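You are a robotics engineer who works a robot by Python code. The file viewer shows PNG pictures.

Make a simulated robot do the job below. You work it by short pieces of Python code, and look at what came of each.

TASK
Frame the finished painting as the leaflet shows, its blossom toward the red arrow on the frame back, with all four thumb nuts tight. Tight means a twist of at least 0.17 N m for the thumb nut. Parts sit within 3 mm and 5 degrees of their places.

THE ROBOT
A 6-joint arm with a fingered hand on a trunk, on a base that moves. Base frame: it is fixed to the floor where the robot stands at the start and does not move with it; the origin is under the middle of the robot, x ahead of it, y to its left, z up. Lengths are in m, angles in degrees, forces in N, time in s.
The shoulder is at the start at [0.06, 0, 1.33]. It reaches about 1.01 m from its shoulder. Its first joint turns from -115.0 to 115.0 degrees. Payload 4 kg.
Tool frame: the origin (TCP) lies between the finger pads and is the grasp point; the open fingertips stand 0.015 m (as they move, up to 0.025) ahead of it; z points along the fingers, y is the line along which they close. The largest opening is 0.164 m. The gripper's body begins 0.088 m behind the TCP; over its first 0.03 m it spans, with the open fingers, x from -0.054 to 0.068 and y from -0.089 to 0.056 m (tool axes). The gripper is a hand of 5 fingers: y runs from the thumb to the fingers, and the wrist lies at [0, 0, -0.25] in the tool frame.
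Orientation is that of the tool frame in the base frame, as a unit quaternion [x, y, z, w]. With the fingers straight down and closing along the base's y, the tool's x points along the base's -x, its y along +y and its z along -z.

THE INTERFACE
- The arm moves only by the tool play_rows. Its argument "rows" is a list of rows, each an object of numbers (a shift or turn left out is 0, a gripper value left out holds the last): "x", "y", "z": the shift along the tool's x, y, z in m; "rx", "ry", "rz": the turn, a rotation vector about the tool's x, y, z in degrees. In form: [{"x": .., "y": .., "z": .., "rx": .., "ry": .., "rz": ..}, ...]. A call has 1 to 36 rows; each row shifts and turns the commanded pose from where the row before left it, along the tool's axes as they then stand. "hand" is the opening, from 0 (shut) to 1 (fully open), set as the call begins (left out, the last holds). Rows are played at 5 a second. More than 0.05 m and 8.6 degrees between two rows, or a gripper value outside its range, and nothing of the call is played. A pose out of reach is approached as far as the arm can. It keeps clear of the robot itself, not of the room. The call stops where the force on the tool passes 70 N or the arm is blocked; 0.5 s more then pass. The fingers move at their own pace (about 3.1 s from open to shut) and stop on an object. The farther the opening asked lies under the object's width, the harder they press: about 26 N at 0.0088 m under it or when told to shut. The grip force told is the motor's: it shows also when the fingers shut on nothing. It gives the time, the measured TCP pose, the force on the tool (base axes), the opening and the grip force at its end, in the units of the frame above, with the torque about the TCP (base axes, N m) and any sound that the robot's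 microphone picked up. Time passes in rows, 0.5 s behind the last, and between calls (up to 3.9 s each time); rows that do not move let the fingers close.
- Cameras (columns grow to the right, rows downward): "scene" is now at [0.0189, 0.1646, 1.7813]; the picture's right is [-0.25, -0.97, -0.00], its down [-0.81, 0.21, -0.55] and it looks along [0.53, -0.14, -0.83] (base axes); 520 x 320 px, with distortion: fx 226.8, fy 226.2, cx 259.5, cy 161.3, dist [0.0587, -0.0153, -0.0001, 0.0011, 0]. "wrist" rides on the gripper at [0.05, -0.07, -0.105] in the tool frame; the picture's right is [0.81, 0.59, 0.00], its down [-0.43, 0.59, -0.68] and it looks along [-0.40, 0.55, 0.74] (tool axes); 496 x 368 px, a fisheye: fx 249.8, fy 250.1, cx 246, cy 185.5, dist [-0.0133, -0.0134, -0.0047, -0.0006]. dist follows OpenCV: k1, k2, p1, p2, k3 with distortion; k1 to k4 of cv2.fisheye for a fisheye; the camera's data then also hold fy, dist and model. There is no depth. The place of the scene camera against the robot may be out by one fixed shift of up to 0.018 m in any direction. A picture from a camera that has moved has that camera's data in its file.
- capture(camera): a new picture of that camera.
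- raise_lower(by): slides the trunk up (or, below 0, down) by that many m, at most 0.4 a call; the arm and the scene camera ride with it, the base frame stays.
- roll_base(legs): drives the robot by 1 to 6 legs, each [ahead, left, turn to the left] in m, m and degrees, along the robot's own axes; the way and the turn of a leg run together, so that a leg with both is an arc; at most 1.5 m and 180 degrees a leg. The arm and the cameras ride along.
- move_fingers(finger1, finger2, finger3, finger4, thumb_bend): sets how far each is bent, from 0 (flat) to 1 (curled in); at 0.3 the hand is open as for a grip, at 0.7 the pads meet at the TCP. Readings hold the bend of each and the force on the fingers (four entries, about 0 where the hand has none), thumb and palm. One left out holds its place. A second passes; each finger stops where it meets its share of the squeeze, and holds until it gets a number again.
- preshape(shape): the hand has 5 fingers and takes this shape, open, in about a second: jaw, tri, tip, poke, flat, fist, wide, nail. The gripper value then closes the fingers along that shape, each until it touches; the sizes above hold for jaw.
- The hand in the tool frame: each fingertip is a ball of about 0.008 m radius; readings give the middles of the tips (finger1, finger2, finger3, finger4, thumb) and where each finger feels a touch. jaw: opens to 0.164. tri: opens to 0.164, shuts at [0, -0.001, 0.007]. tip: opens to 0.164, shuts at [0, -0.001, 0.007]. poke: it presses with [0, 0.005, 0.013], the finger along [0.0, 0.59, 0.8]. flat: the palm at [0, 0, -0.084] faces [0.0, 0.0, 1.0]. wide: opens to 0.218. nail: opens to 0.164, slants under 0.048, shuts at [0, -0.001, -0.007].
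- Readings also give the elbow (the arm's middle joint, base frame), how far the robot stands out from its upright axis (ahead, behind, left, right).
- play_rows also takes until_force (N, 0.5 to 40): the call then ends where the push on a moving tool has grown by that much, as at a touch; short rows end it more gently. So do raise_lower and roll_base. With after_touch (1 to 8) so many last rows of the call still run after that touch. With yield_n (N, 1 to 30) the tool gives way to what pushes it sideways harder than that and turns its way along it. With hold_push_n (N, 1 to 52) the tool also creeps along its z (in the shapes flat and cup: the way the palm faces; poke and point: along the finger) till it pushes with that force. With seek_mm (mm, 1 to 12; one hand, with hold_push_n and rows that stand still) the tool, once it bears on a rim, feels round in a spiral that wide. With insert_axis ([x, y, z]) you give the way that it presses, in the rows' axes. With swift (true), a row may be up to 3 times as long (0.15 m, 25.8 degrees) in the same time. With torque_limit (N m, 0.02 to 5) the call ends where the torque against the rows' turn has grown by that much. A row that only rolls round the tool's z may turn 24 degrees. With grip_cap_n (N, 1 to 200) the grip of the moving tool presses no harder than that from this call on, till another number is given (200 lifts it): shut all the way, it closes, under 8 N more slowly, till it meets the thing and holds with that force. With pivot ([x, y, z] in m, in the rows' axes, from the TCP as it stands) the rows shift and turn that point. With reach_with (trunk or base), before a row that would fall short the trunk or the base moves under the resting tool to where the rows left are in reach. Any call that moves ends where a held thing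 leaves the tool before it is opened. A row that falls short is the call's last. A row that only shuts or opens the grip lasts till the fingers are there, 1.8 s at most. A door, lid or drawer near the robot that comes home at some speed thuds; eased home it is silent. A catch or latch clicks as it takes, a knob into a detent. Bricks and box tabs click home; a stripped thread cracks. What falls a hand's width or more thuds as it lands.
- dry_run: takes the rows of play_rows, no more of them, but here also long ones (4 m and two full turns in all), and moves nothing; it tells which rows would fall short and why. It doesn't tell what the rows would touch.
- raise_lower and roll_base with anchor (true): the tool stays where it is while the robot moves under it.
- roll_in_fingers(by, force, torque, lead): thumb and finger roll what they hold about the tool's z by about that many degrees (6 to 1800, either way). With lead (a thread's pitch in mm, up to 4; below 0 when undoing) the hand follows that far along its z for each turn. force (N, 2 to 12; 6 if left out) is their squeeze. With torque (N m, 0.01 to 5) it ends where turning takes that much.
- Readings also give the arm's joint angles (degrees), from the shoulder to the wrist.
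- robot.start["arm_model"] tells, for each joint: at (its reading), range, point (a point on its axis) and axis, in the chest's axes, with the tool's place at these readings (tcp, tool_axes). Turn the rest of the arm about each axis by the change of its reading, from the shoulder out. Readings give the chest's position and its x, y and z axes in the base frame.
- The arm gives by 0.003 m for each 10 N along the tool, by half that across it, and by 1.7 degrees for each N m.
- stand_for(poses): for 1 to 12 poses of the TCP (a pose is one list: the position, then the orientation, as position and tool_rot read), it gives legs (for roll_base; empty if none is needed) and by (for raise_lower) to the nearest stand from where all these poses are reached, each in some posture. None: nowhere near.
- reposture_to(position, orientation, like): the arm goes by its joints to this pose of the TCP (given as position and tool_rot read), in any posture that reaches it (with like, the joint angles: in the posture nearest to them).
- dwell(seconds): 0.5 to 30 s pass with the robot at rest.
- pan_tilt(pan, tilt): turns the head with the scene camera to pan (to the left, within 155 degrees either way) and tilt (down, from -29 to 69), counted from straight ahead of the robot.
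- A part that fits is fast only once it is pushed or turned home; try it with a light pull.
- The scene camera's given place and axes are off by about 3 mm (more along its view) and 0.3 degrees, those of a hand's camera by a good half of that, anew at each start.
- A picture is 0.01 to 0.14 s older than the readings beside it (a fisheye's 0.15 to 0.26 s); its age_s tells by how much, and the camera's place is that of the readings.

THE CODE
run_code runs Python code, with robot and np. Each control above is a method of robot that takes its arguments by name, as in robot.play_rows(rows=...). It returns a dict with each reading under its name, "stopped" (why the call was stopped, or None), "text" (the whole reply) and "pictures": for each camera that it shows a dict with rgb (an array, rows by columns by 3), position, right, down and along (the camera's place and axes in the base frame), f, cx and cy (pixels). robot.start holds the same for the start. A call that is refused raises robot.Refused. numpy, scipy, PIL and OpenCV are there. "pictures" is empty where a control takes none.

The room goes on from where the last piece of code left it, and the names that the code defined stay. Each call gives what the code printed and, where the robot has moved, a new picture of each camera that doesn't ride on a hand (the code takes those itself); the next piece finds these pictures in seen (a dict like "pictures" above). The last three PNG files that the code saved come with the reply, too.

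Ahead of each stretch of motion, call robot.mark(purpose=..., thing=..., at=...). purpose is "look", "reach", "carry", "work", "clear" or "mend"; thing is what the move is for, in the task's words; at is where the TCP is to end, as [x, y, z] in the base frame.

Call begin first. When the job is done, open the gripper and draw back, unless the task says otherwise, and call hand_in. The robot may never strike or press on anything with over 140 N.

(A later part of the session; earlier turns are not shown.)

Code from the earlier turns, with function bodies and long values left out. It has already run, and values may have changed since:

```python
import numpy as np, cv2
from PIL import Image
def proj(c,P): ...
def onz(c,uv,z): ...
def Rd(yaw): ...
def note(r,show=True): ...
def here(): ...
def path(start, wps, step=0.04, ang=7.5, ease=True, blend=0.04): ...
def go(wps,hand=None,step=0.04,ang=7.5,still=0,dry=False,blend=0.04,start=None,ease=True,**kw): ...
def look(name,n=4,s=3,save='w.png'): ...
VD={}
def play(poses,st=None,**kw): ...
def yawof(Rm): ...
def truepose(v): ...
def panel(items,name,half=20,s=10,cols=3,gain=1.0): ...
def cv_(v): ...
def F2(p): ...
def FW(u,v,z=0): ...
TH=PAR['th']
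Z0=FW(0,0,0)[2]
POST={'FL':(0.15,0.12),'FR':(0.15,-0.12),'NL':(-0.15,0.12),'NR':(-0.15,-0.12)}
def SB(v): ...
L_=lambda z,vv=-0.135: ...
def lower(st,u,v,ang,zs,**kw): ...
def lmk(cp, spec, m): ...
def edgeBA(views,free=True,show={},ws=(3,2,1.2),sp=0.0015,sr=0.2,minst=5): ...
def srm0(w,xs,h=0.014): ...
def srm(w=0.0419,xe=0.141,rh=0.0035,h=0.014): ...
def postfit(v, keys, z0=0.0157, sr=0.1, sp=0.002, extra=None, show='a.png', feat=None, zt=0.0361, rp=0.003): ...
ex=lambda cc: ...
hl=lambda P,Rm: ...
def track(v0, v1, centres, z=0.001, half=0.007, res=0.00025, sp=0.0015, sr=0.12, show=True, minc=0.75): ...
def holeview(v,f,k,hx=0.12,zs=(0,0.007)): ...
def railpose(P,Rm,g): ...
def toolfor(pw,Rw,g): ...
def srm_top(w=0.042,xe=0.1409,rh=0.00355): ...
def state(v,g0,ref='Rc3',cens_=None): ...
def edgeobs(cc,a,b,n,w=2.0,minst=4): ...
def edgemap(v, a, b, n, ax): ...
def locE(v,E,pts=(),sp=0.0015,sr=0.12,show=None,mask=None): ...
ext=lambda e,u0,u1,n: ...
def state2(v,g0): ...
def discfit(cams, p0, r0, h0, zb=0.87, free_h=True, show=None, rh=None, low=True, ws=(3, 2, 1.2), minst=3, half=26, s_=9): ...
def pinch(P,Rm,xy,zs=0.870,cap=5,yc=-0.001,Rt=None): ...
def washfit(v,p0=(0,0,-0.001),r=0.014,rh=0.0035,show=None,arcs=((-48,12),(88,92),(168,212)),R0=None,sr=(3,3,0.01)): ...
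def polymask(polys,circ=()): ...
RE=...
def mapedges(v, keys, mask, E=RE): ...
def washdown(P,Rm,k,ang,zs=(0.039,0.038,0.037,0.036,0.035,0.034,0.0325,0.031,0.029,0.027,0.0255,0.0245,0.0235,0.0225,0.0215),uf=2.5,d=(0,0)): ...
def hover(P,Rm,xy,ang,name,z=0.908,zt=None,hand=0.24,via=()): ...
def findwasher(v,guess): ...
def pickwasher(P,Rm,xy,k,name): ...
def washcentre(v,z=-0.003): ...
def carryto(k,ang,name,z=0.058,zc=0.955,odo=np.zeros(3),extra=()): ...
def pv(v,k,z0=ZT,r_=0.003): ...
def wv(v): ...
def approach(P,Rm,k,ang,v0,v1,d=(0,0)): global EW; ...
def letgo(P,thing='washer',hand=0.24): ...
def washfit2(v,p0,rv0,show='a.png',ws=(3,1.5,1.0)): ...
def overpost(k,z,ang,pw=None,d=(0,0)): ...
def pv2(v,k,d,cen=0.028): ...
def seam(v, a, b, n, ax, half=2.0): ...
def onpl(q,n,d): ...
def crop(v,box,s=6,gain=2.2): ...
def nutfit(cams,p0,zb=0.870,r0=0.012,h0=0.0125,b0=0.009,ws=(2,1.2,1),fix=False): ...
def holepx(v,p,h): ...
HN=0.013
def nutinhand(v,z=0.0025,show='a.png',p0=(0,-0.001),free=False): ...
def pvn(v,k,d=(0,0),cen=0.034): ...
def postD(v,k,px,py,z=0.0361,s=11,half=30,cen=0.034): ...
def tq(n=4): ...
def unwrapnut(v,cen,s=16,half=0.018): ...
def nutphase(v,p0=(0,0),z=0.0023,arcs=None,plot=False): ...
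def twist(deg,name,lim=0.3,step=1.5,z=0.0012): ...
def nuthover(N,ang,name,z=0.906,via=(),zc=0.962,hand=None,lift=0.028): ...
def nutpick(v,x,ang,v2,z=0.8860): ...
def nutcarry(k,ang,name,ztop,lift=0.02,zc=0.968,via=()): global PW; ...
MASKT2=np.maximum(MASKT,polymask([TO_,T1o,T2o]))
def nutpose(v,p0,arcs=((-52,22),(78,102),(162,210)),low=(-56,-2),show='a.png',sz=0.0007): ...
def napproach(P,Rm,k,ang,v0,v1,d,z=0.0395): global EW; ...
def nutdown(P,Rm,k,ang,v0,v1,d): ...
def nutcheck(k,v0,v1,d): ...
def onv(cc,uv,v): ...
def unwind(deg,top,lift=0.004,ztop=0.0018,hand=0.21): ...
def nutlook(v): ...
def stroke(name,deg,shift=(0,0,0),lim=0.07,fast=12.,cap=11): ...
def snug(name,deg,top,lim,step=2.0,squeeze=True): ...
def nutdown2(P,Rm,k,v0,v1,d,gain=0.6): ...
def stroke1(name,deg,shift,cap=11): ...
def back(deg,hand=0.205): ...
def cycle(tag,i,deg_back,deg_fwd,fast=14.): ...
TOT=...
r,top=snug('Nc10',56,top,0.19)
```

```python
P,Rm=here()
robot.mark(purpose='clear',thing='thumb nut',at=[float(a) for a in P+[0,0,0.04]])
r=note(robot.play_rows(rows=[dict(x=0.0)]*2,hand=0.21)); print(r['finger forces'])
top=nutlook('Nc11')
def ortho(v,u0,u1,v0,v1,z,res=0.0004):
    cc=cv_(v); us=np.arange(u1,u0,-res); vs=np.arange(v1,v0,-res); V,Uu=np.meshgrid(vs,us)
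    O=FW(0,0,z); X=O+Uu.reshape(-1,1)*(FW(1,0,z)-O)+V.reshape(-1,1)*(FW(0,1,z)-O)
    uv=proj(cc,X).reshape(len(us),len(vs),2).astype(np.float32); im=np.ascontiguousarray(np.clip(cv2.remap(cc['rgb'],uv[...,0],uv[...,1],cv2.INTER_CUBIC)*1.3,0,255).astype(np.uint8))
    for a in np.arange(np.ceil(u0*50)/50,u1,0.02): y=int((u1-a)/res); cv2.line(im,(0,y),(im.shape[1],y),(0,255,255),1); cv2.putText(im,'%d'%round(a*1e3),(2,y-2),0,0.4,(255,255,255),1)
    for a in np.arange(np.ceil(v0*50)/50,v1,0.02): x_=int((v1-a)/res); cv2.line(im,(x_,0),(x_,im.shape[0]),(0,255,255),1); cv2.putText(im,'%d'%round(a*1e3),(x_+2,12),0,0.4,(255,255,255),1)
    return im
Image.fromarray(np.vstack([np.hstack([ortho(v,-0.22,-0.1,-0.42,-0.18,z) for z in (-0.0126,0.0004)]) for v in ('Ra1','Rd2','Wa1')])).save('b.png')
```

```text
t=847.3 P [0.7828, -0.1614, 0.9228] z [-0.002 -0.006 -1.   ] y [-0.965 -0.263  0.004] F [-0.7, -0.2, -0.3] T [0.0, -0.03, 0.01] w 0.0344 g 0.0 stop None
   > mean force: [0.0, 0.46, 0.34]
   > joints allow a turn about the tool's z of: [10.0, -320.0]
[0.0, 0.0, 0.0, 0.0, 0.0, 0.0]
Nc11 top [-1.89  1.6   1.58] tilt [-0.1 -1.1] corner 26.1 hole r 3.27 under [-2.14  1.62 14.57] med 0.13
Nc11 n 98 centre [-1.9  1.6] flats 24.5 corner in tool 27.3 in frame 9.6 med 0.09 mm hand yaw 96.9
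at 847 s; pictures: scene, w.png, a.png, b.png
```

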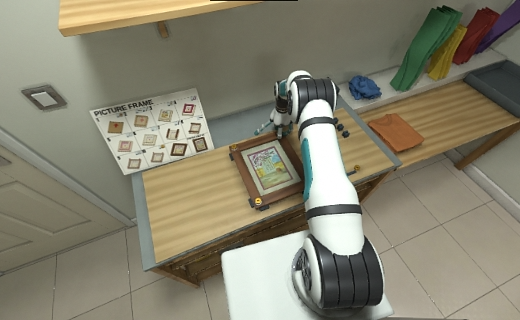

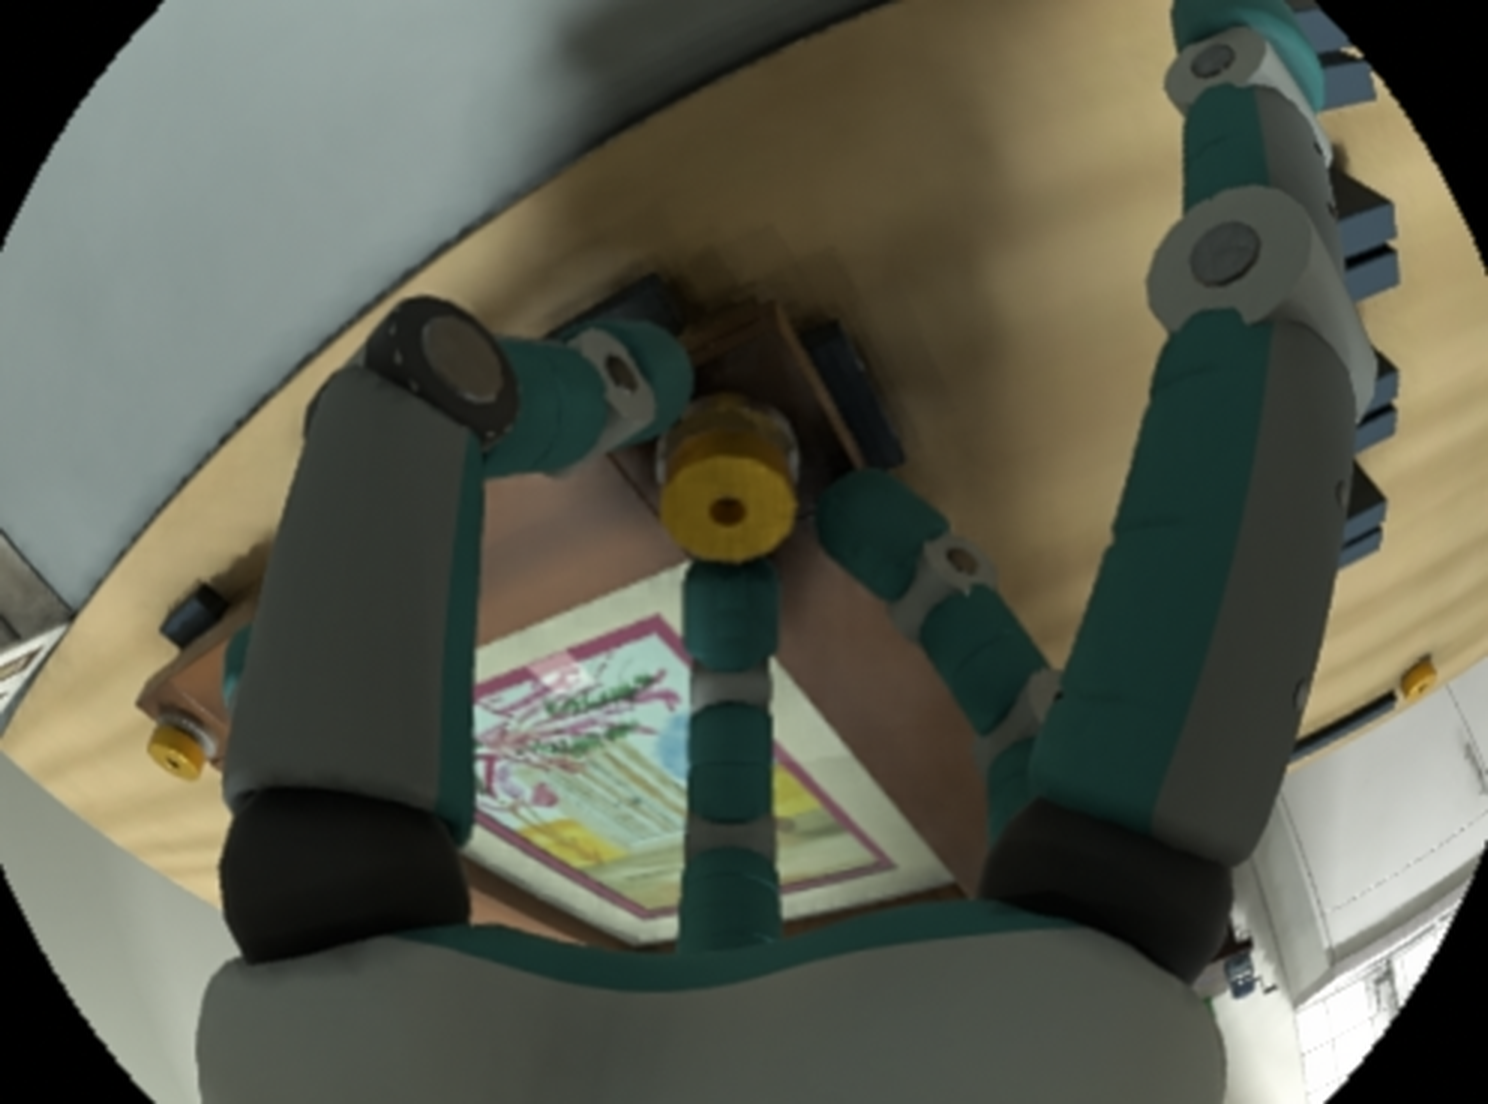

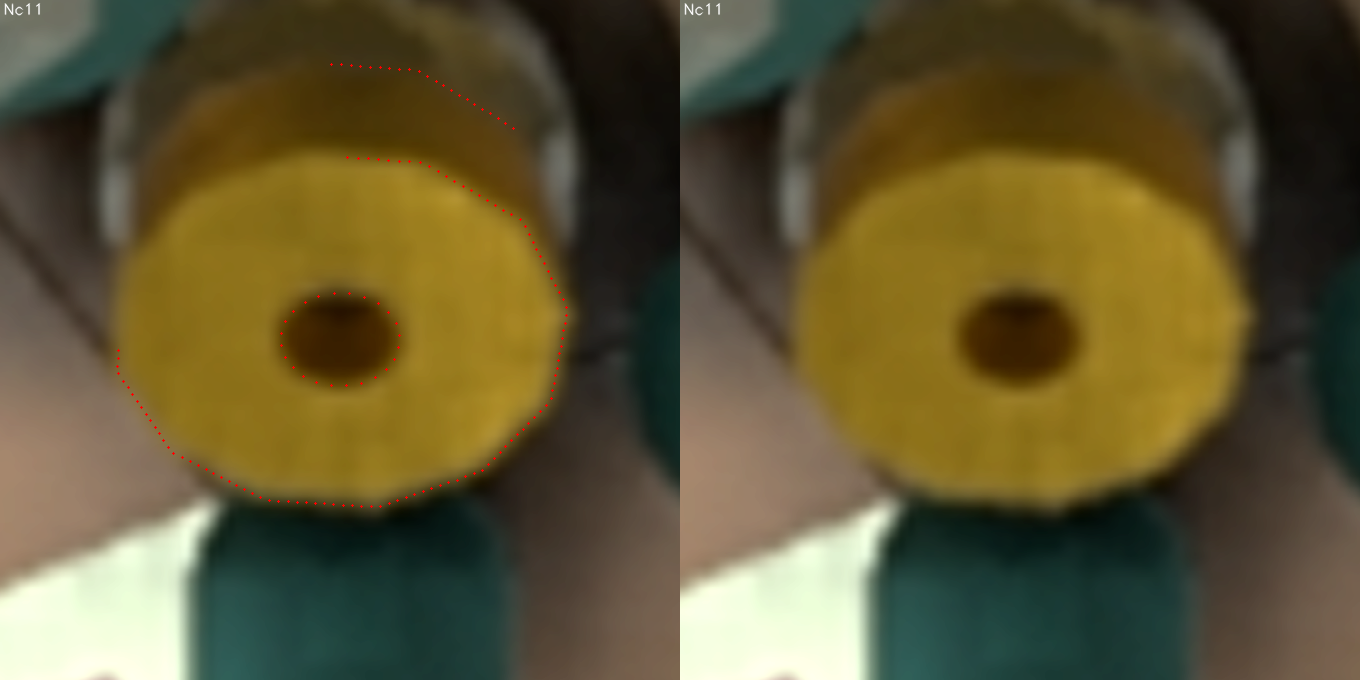

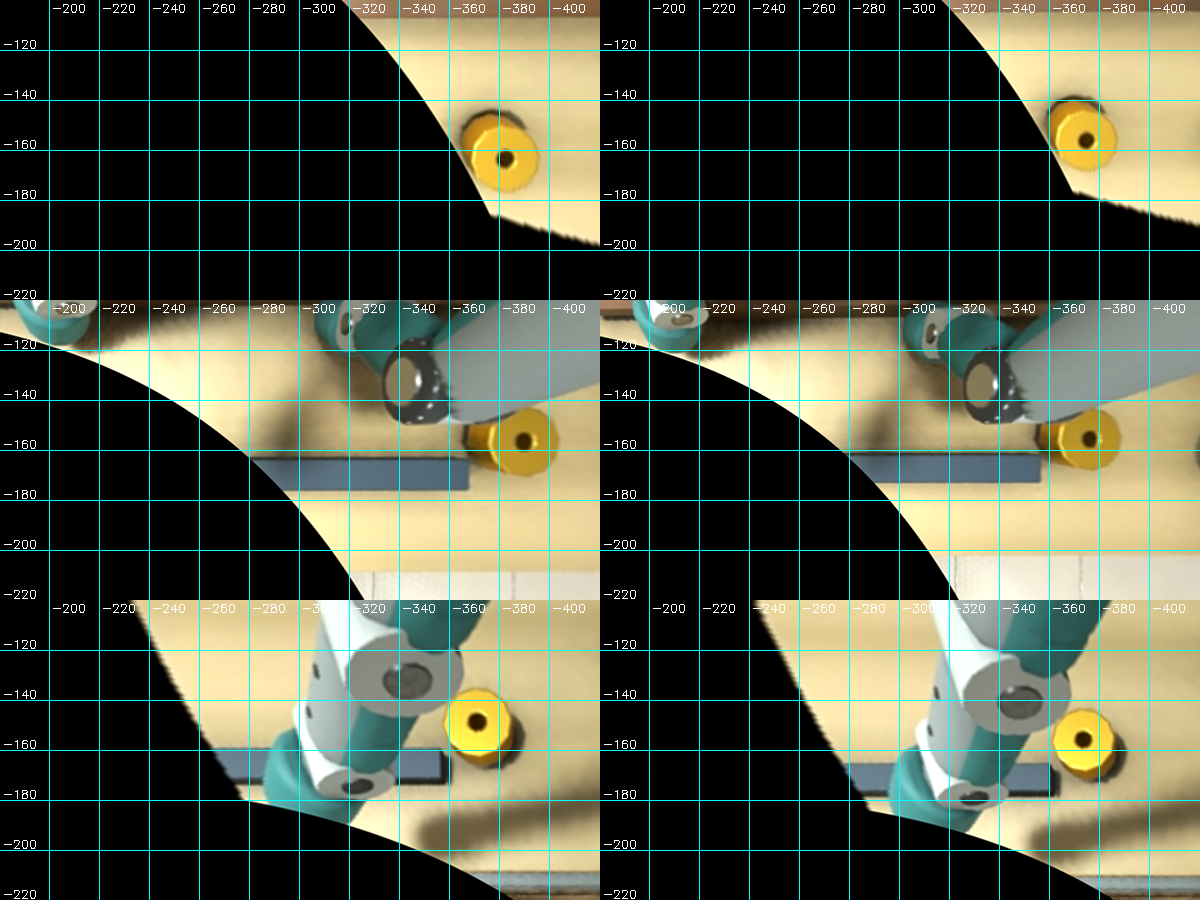

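```python
P,Rm=here(); a0=(yawof(Rm)-TH+180+120)%360-120; print('ang',a0)
N2=FW(-0.156,-0.374,0); AG=110; Rt=Rd(TH+AG-180); Pt=np.r_[N2[:2],0.907]-Rt@[0,0.0005,0]
A=np.r_[P[:2],0.962]; B=np.r_[Pt[:2],0.950]
wps=[(P+[0,0,0.026],Rm)]+[(A+(B-A)*f,Rd(TH+a0+(AG-a0)*f-180)) for f in (0.25,0.5,0.75,1.0)]+[(Pt,Rt)]
robot.mark(purpose='reach',thing='thumb nut',at=[float(a) for a in np.r_[Pt[:2],0.886]])
r=go(wps,start=(P,Rm),step=0.022,ang=8.4,blend=0.014,still=3)
look('Nd1',n=6); VD['Nd1']=np.zeros(6)
x,items=nutfit([cv_('Nd1')],N2,h0=HN,b0=0.009,ws=(4,2.5,1.5,1)); panel(items,'a.png',half=32,s=8,cols=1,gain=1.6)
```

```text
ang -83.13390815084813
t=854.6 P [0.5174, -0.455, 0.9043] z [ 0.003  0.01  -1.   ] y [0.88  0.476 0.008] F [1.1, -0.6, -0.7] T [-0.02, -0.01, 0.01] w 0.0344 g 0.1 stop None
   > mean force: [-0.04, -0.05, 0.0]
   > joints allow a turn about the tool's z of: [240.0, -90.0]
   cam-TCP [ 0.5175 -0.4531  0.9051] err mm [ 2.8  1.2 -1.9] deg [ 0.34 -0.16  0.08]
xy [ 0.5144 -0.454 ] frame [-156.8 -373.8] dia 24.4 h 13.0 band -0.0 med 0.14
at 855 s; pictures: scene, w.png, a.png
```

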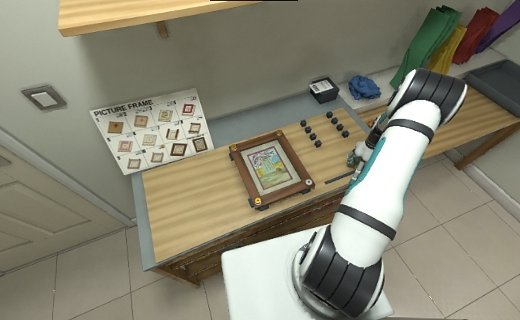

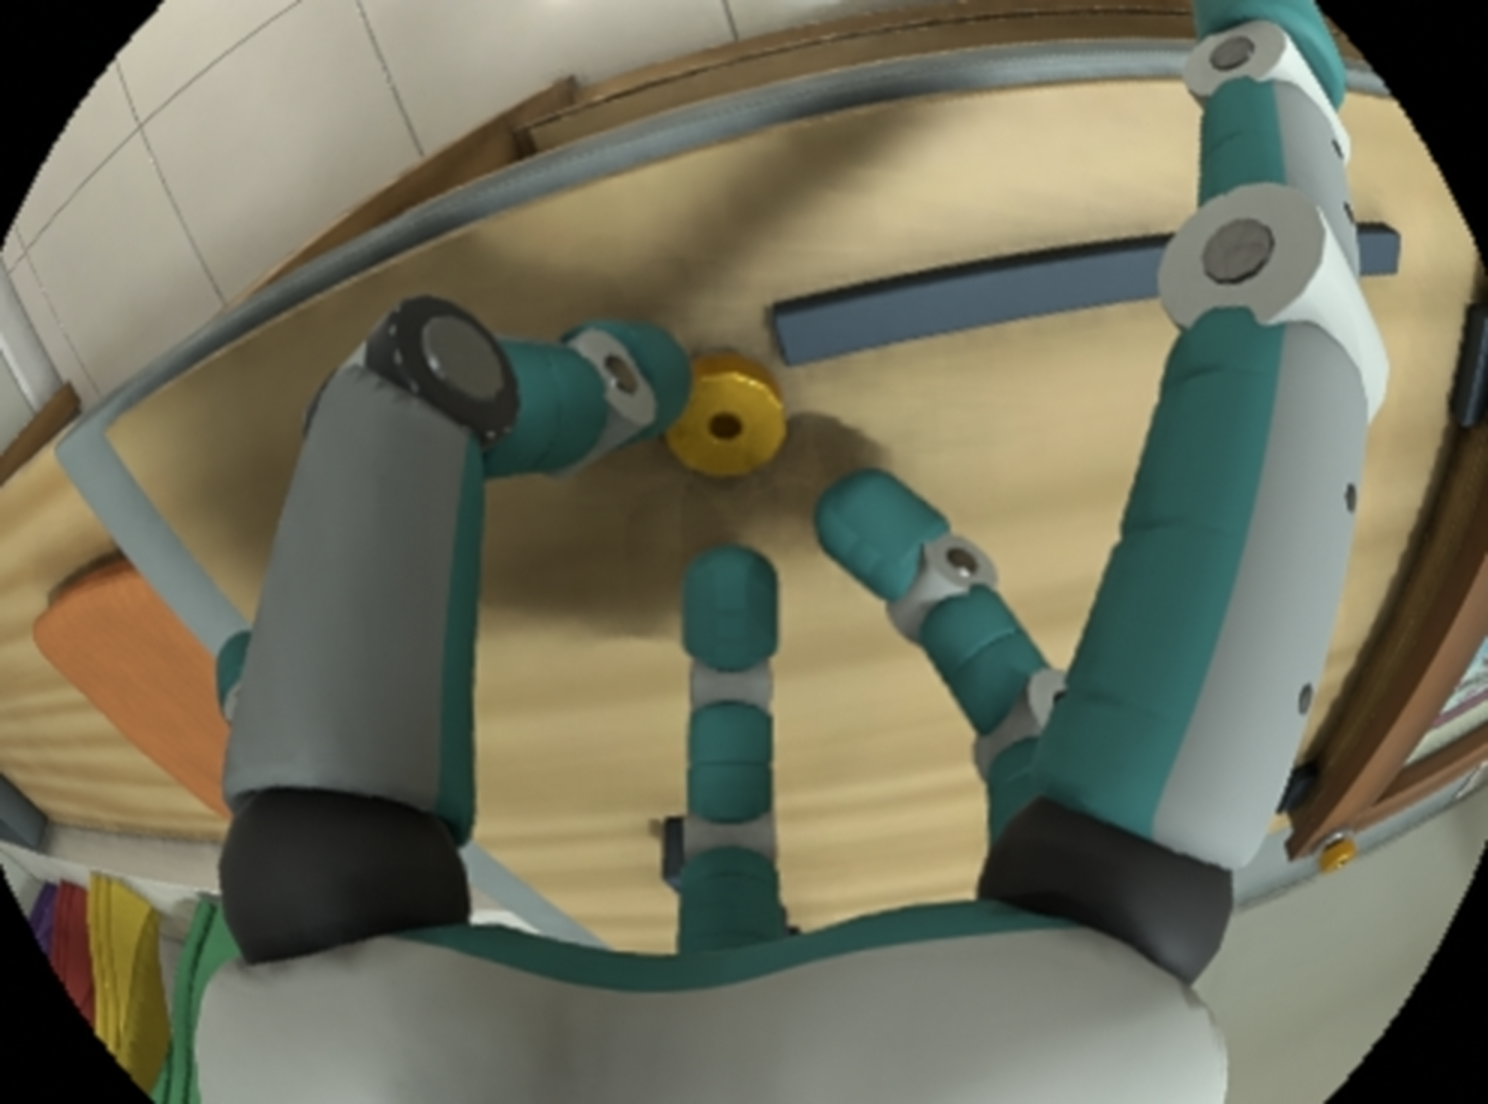

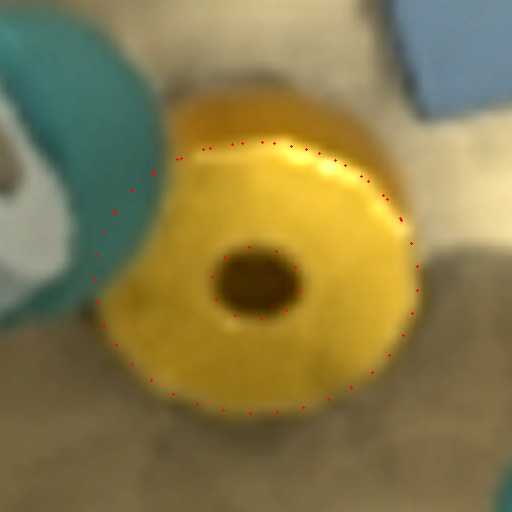

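```python
P,Rm=truepose('Nd1'); T=np.r_[x[:2],0.8856]-Rt@[0,0.0005,0]
wps=[(T+[0,0,0.013],Rt),(T+[0,0,0.004],Rt)]
poses=path((P,Rm),wps,0.006,2,False,0.003)+[(T+[0,0,z_],Rt) for z_ in (0.002,0.0008,0)]
r=play(poses,(P,Rm),until_force=2.8,still=1); print(r['finger forces'])
look('Nd2o',n=4,save='b.png'); VD['Nd2o']=np.zeros(6); top,Rn=nutpose('Nd2o',np.array([0,0.0005,0.0025]),arcs=((-52,215),),sz=0.0012,show=None)
if np.linalg.norm(top[:2])<0.003 and 0.0005<top[2]<0.0038:
    r=note(robot.play_rows(rows=[dict(x=0.0)]*4,hand=0.0,grip_cap_n=10)); print(r['finger forces'],r['fingertips'])
    look('Nd2',n=6); VD['Nd2']=np.zeros(6); top,Rn=nutpose('Nd2',np.array([0,0.0005,top[2]]))
```

```text
t=856.2 P [0.5121, -0.4566, 0.8855] z [ 0.001  0.002 -1.   ] y [0.88  0.476 0.002] F [-0.2, -0.5, 0.5] T [0.0, 0.01, -0.01] w 0.0344 g 0.1 stop None
   > joints allow a turn about the tool's z of: [240.0, -90.0]
   cam-TCP [ 0.5131 -0.4545  0.886 ] yaw -61.69
[0.0, 0.0, 0.1, 0.1, 0.1, 0.1]
Nd2o top [-1.32  2.46  4.14] tilt [-1.  -1.1] corner 14.8 hole r 3.14 under [-1.58  2.68 17.14] med 0.09
at 856 s; pictures: scene, b.png
```

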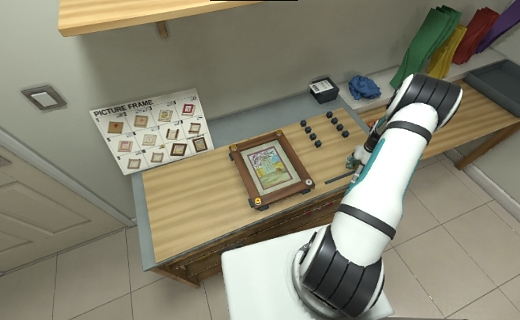

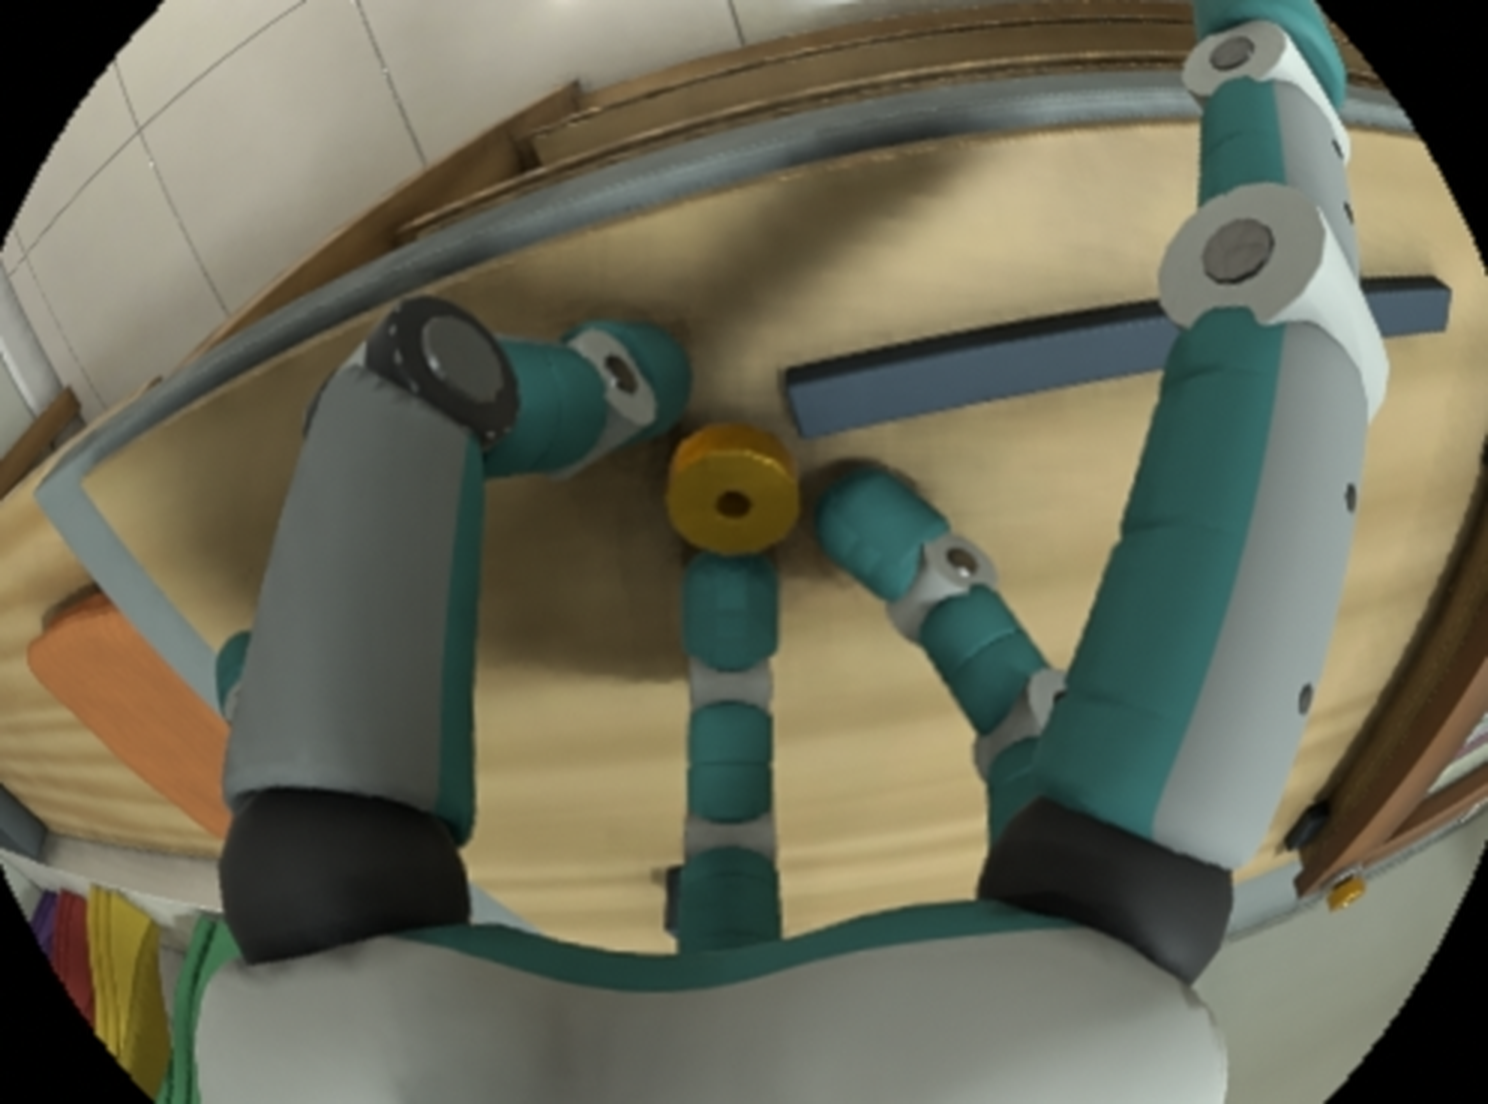

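```python
r=note(robot.play_rows(rows=[dict(x=-0.0007,y=0.0011,z=0.0009)]+[dict(x=0.0)]*3,hand=0.0,grip_cap_n=10)); print(r['finger forces'],r['fingertips'])
look('Nd2',n=6); VD['Nd2']=np.zeros(6); top,Rn=nutpose('Nd2',np.array([0,0.0005,0.0027]))
```

```text
t=857.5 P [0.515, -0.4569, 0.8842] z [ 0.001  0.002 -1.   ] y [0.88  0.476 0.002] F [-0.7, 0.1, 0.2] T [0.04, 0.01, -0.02] w 0.0216 g 10.0 stop None
   > mean force: [0.38, 0.11, 1.94]
   > touch: [-, [0.0068, 0.0093, 0.0071], [-0.0057, 0.0105, 0.0076], -, [-0.0012, -0.013, 0.006]]
   > joints allow a turn about the tool's z of: [240.0, -90.0]
[0.0, 5.7, 5.4, 0.0, 8.0, 0.0] [[0.1073, -0.0347, -0.0057], [0.0101, 0.0133, 0.0051], [-0.0103, 0.0131, 0.0062], [-0.107, -0.0354, -0.0061], [0.0001, -0.0183, 0.006]]
Nd2 top [-0.5  -0.46  2.86] tilt [-1.4 -1.4] corner 12.7 hole r 3.18 under [-0.8  -0.13 15.85] med 0.11
at 857 s; pictures: scene, w.png, a.png
```

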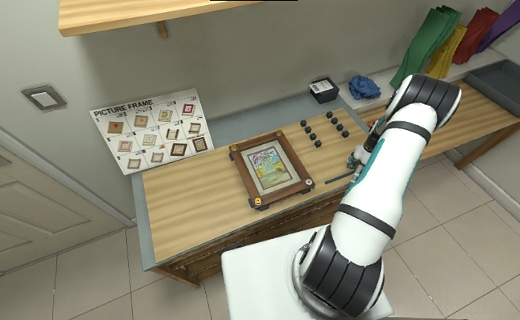

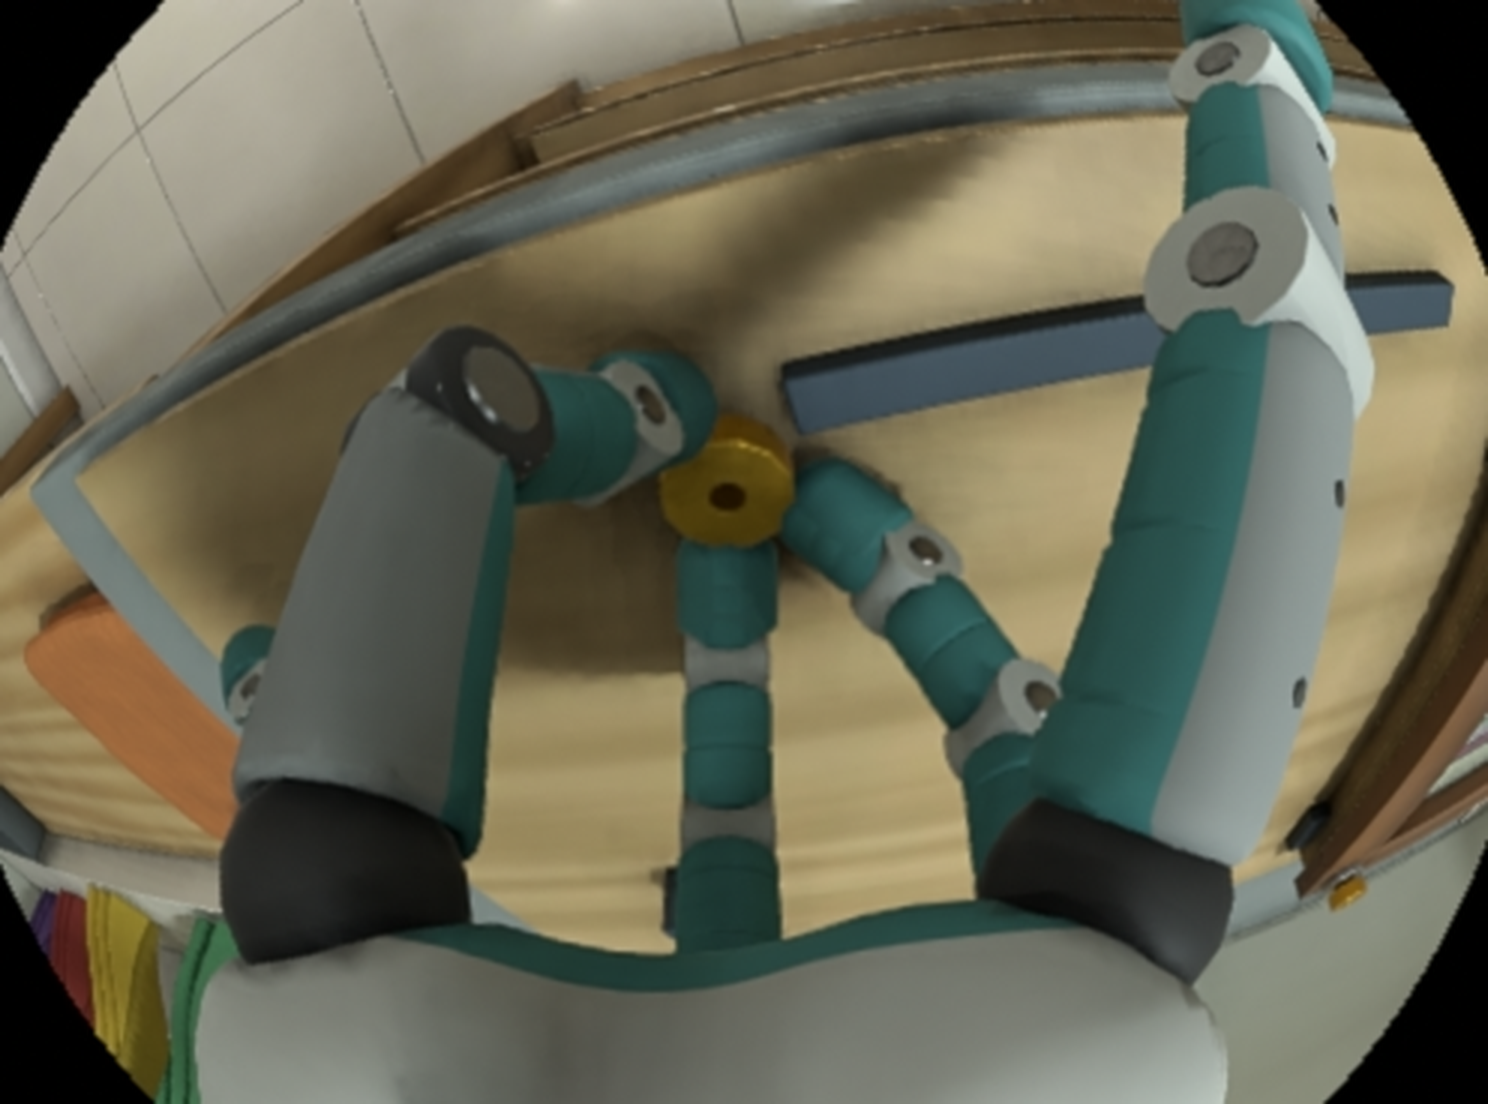

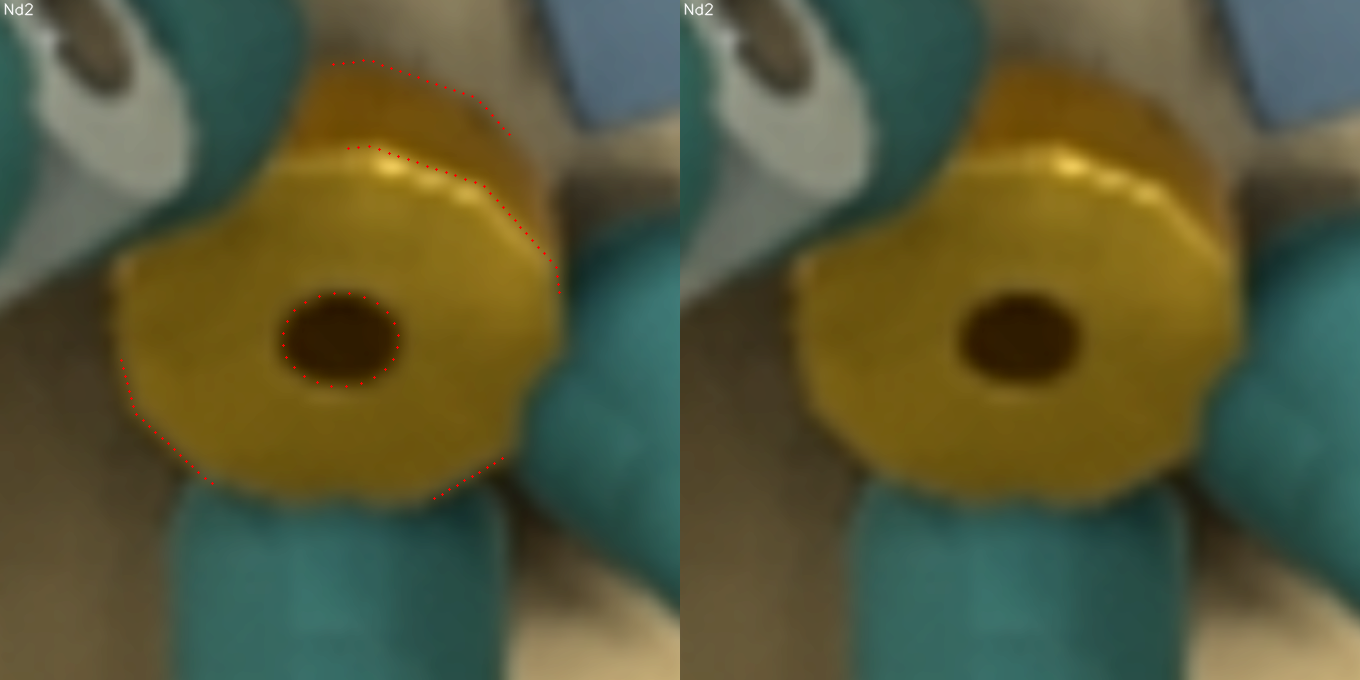

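```python
PW=np.array([-0.0005,-0.0005,0.0157]); AG=208
robot.mark(purpose='carry',thing='thumb nut',at=[float(a) for a in overpost('NR',0.032,AG)[0]])
P,Rm=here(); Pt,Rt=overpost('NR',0.060,AG); d=Pt-P; d[2]=0
wps=[(np.r_[P[:2],0.908],Rm),(np.r_[(P+0.1*d)[:2],0.945],Rd(TH+118-180)),(np.r_[(P+0.8*d)[:2],0.968],Rd(TH+198-180)),(Pt,Rt)]
r=go(wps,start=(P,Rm),step=0.022,ang=7,blend=0.015,still=3); print(r['finger forces'])
look('Nd3',n=8); VD['Nd3']=np.zeros(6)
P,Rm=locE('Nd3',list(RE.values()),mask=MASKT2,show='b.png',sr=0.15,sp=0.002)
top,Rn=nutpose('Nd3',PW-[0,0,0.013],show=None)
it=pvn('Nd3','NR'); panel([it,(it[0],it[1],it[2],[])],'a.png',half=30,s=11,cols=2,gain=1.5)
```

```text
t=862.6 P [0.4836, -0.2025, 0.956] z [-0.003 -0.003 -1.   ] y [-0.588  0.809 -0.001] F [-0.5, 0.9, -0.6] T [0.03, 0.0, 0.03] w 0.0215 g 10.1 stop None
   > mean force: [0.07, 0.24, -0.21]
   > touch: [-, [0.006, 0.009, 0.0059], [-0.006, 0.0097, 0.006], -, [0.0002, -0.0119, 0.0058]]
   > joints allow a turn about the tool's z of: [320.0, -20.0]
   cam-TCP [ 0.4845 -0.2021  0.9557] err mm [ 0.5 -0.4 -2.6] deg [-0.07  0.29 -0.31]
[0.1, 5.3, 5.4, 0.1, 7.9, 0.0]
[(36, -0.03), (31, 0.03), (21, -0.06), (45, 0.19), (24, -0.42), (20, 0.01), (14, 0.04)] vd [1.3 1.5 3.1] [-0.23  0.14  0.15] sd [0.38 0.15 0.72] pose [-0.1492 -0.1193  0.0758] yaw-TH 27.84 [-0.3   0.43]
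Nd3 top [-0.45  0.02  2.8 ] tilt [-0.5 -0.2] corner 11.9 hole r 3.18 under [-0.48  0.13 15.8 ] med 0.12
at 863 s; pictures: scene, w.png, b.png, a.png
```

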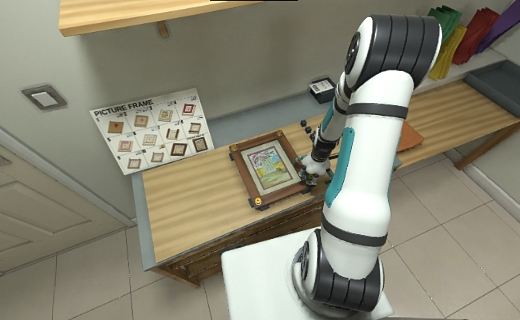

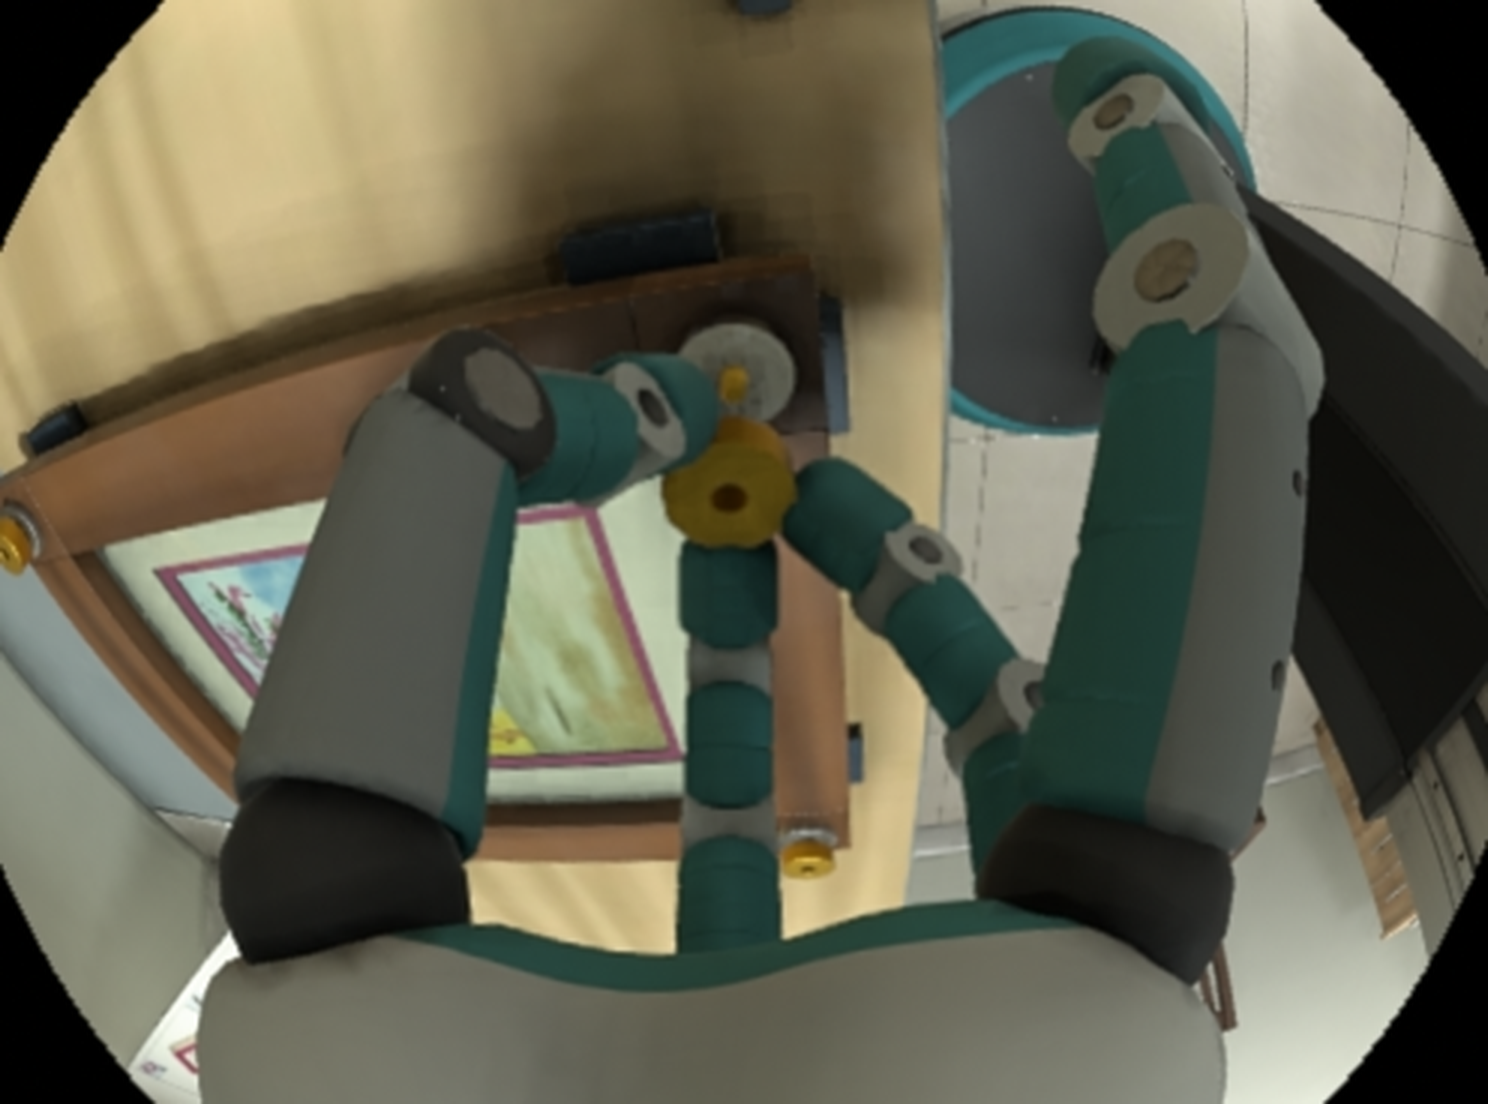

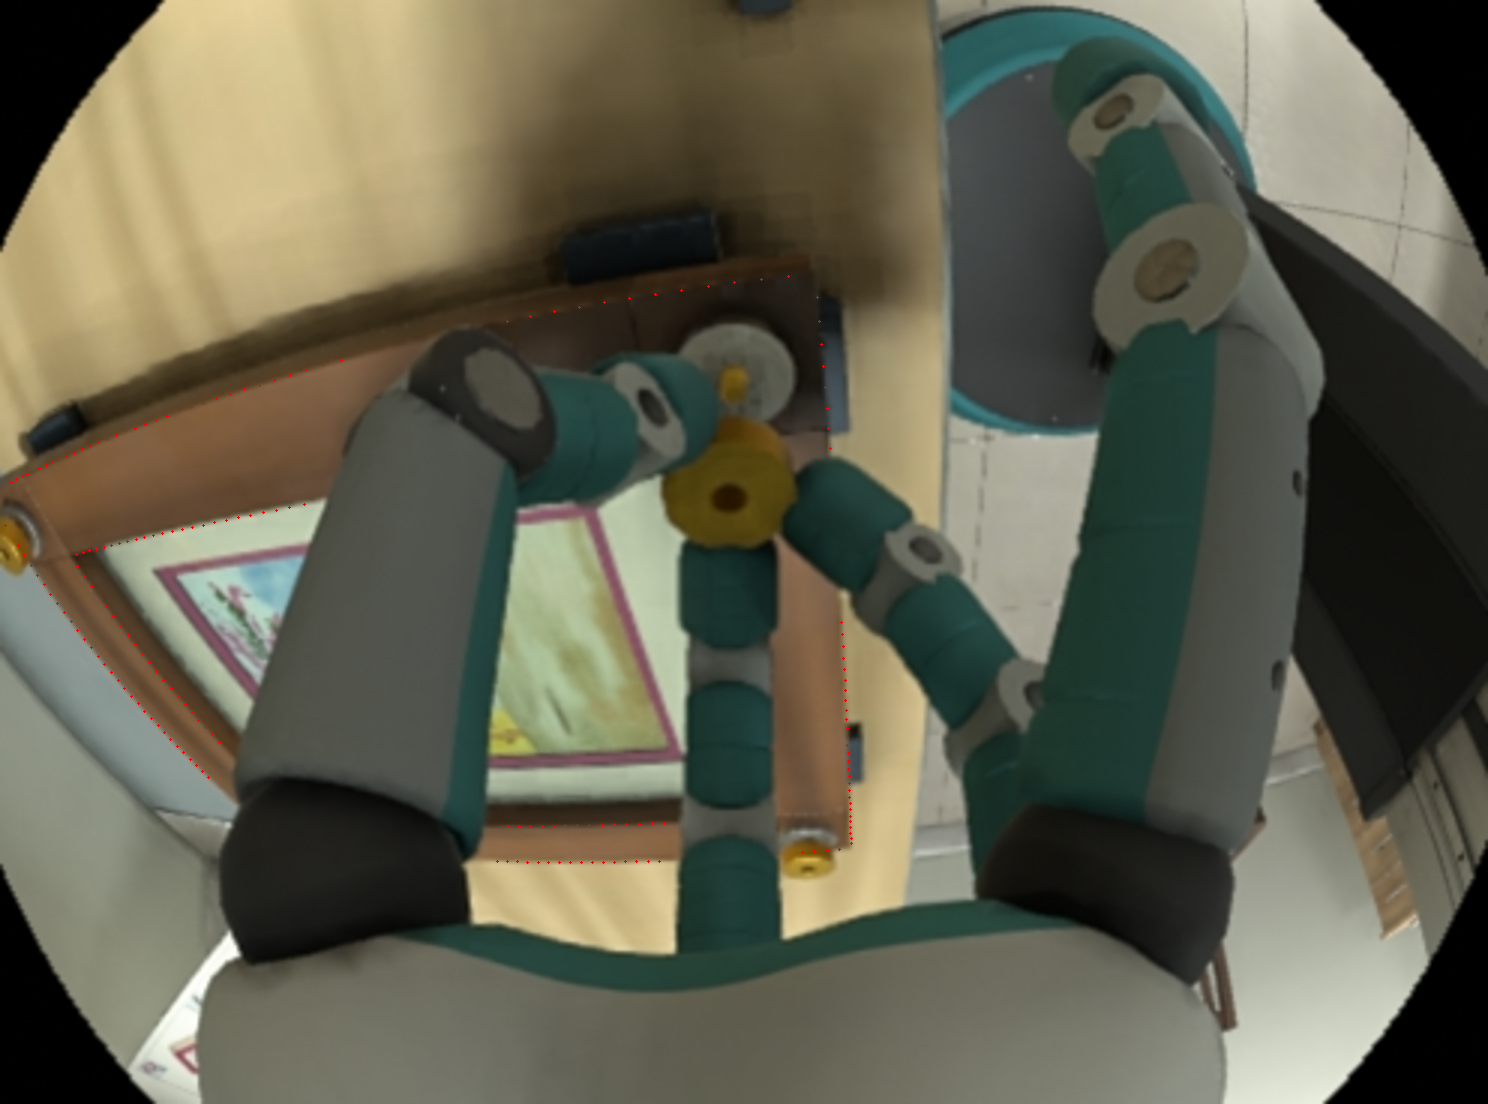

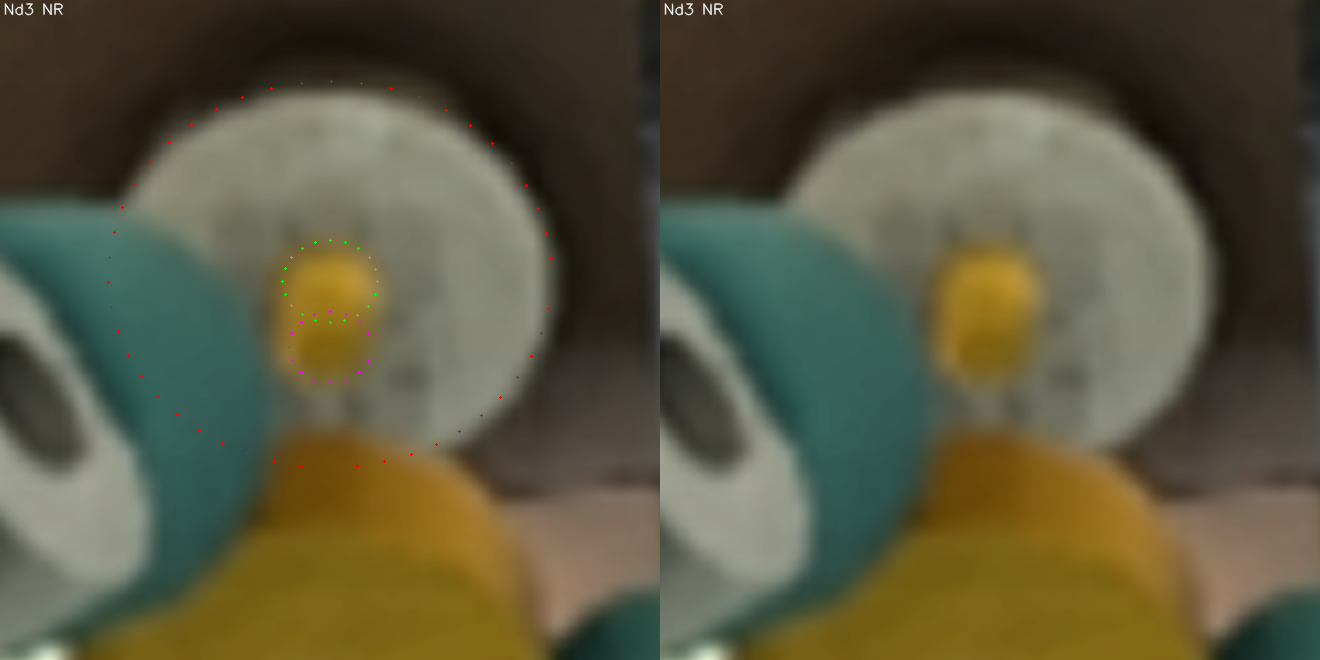

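```python
SP=np.array([0.002,0.002,0.0005])
uvtip=proj(cv_('Nd3'),FW(*POST['NR'],0.034))[0]+(np.array([328,354])-330)/11
P,Rm=locE('Nd3',list(RE.values()),mask=MASKT2,sr=0.15,sp=SP)
D=F2(onz(cv_('Nd3'),uvtip,Z0+0.0361))[:2]-np.array(POST['NR']); print(D*1e3)
PW=np.array([-0.0005,-0.0001,0.0157])
EW=mapedges('Nd3',list(RE),MASKT2)
c0=F2(P+Rm@PW); tgt=np.array(POST['NR'])+D
r=go([(FW(*tgt,0.0455)-Rm@PW,Rm),(FW(*tgt,0.0395)-Rm@PW,Rm)],start=(P,Rm),step=0.005,ang=1,blend=0.003,still=3)
look('Nd4',n=8); VD['Nd4']=VD['Nd3'].copy()
P,Rm=locE('Nd4',EW,mask=MASKT2,sr=0.15,sp=SP,show='b.png'); top,Rn=nutpose('Nd4',PW-[0,0,0.013],show=None); print('off mm',((F2(P+Rm@PW)-np.r_[tgt,0])*1e3).round(1))
panel([pvn('Nd3','NR',D),pvn('Nd4','NR',D)],'a.png',half=30,s=11,cols=2,gain=1.5)
```

```text
[(37, -0.01), (31, 0.03), (21, -0.08), (45, 0.2), (24, -0.41), (20, 0.01), (14, 0.03)] vd [1.3 1.5 2.9] [-0.21  0.13  0.14] sd [0.38 0.15 0.71] pose [-0.1492 -0.1193  0.0757] yaw-TH 27.83 [-0.29  0.42]
[0.171  0.4664]
t=864.7 P [0.484, -0.2023, 0.9361] z [-0.003 -0.003 -1.   ] y [-0.588  0.809 -0.001] F [0.2, 0.2, -0.6] T [-0.02, -0.01, 0.0] w 0.0216 g 9.2 stop None
   > mean force: [-0.27, 0.04, -0.29]
   > touch: [-, [0.007, 0.009, 0.006], [-0.0055, 0.0094, 0.0056], -, [0.0003, -0.0118, 0.006]]
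   > joints allow a turn about the tool's z of: [320.0, -20.0]
   cam-TCP [ 0.4828 -0.2015  0.9371] err mm [-1.5  0.  -0.7] deg [ 0.13 -0.09 -0.18]
[(37, -0.0), (29, -0.02), (21, 0.02), (34, -0.03), (24, -0.0), (20, -0.02), (14, 0.03)] vd [ 2.1 -0.2 -0.1] [-0.06  0.    0.12] sd [0.26 0.12 0.37] pose [-0.1498 -0.12    0.0543] yaw-TH 27.77 [-0.22  0.34]
Nd4 top [-0.12 -0.33  1.94] tilt [ 0.7 -0.8] corner 11.4 hole r 3.10 under [-0.3  -0.5  14.94] med 0.13
off mm [ 0.4 -0.3 38.6]
at 865 s; pictures: scene, w.png, b.png, a.png
```

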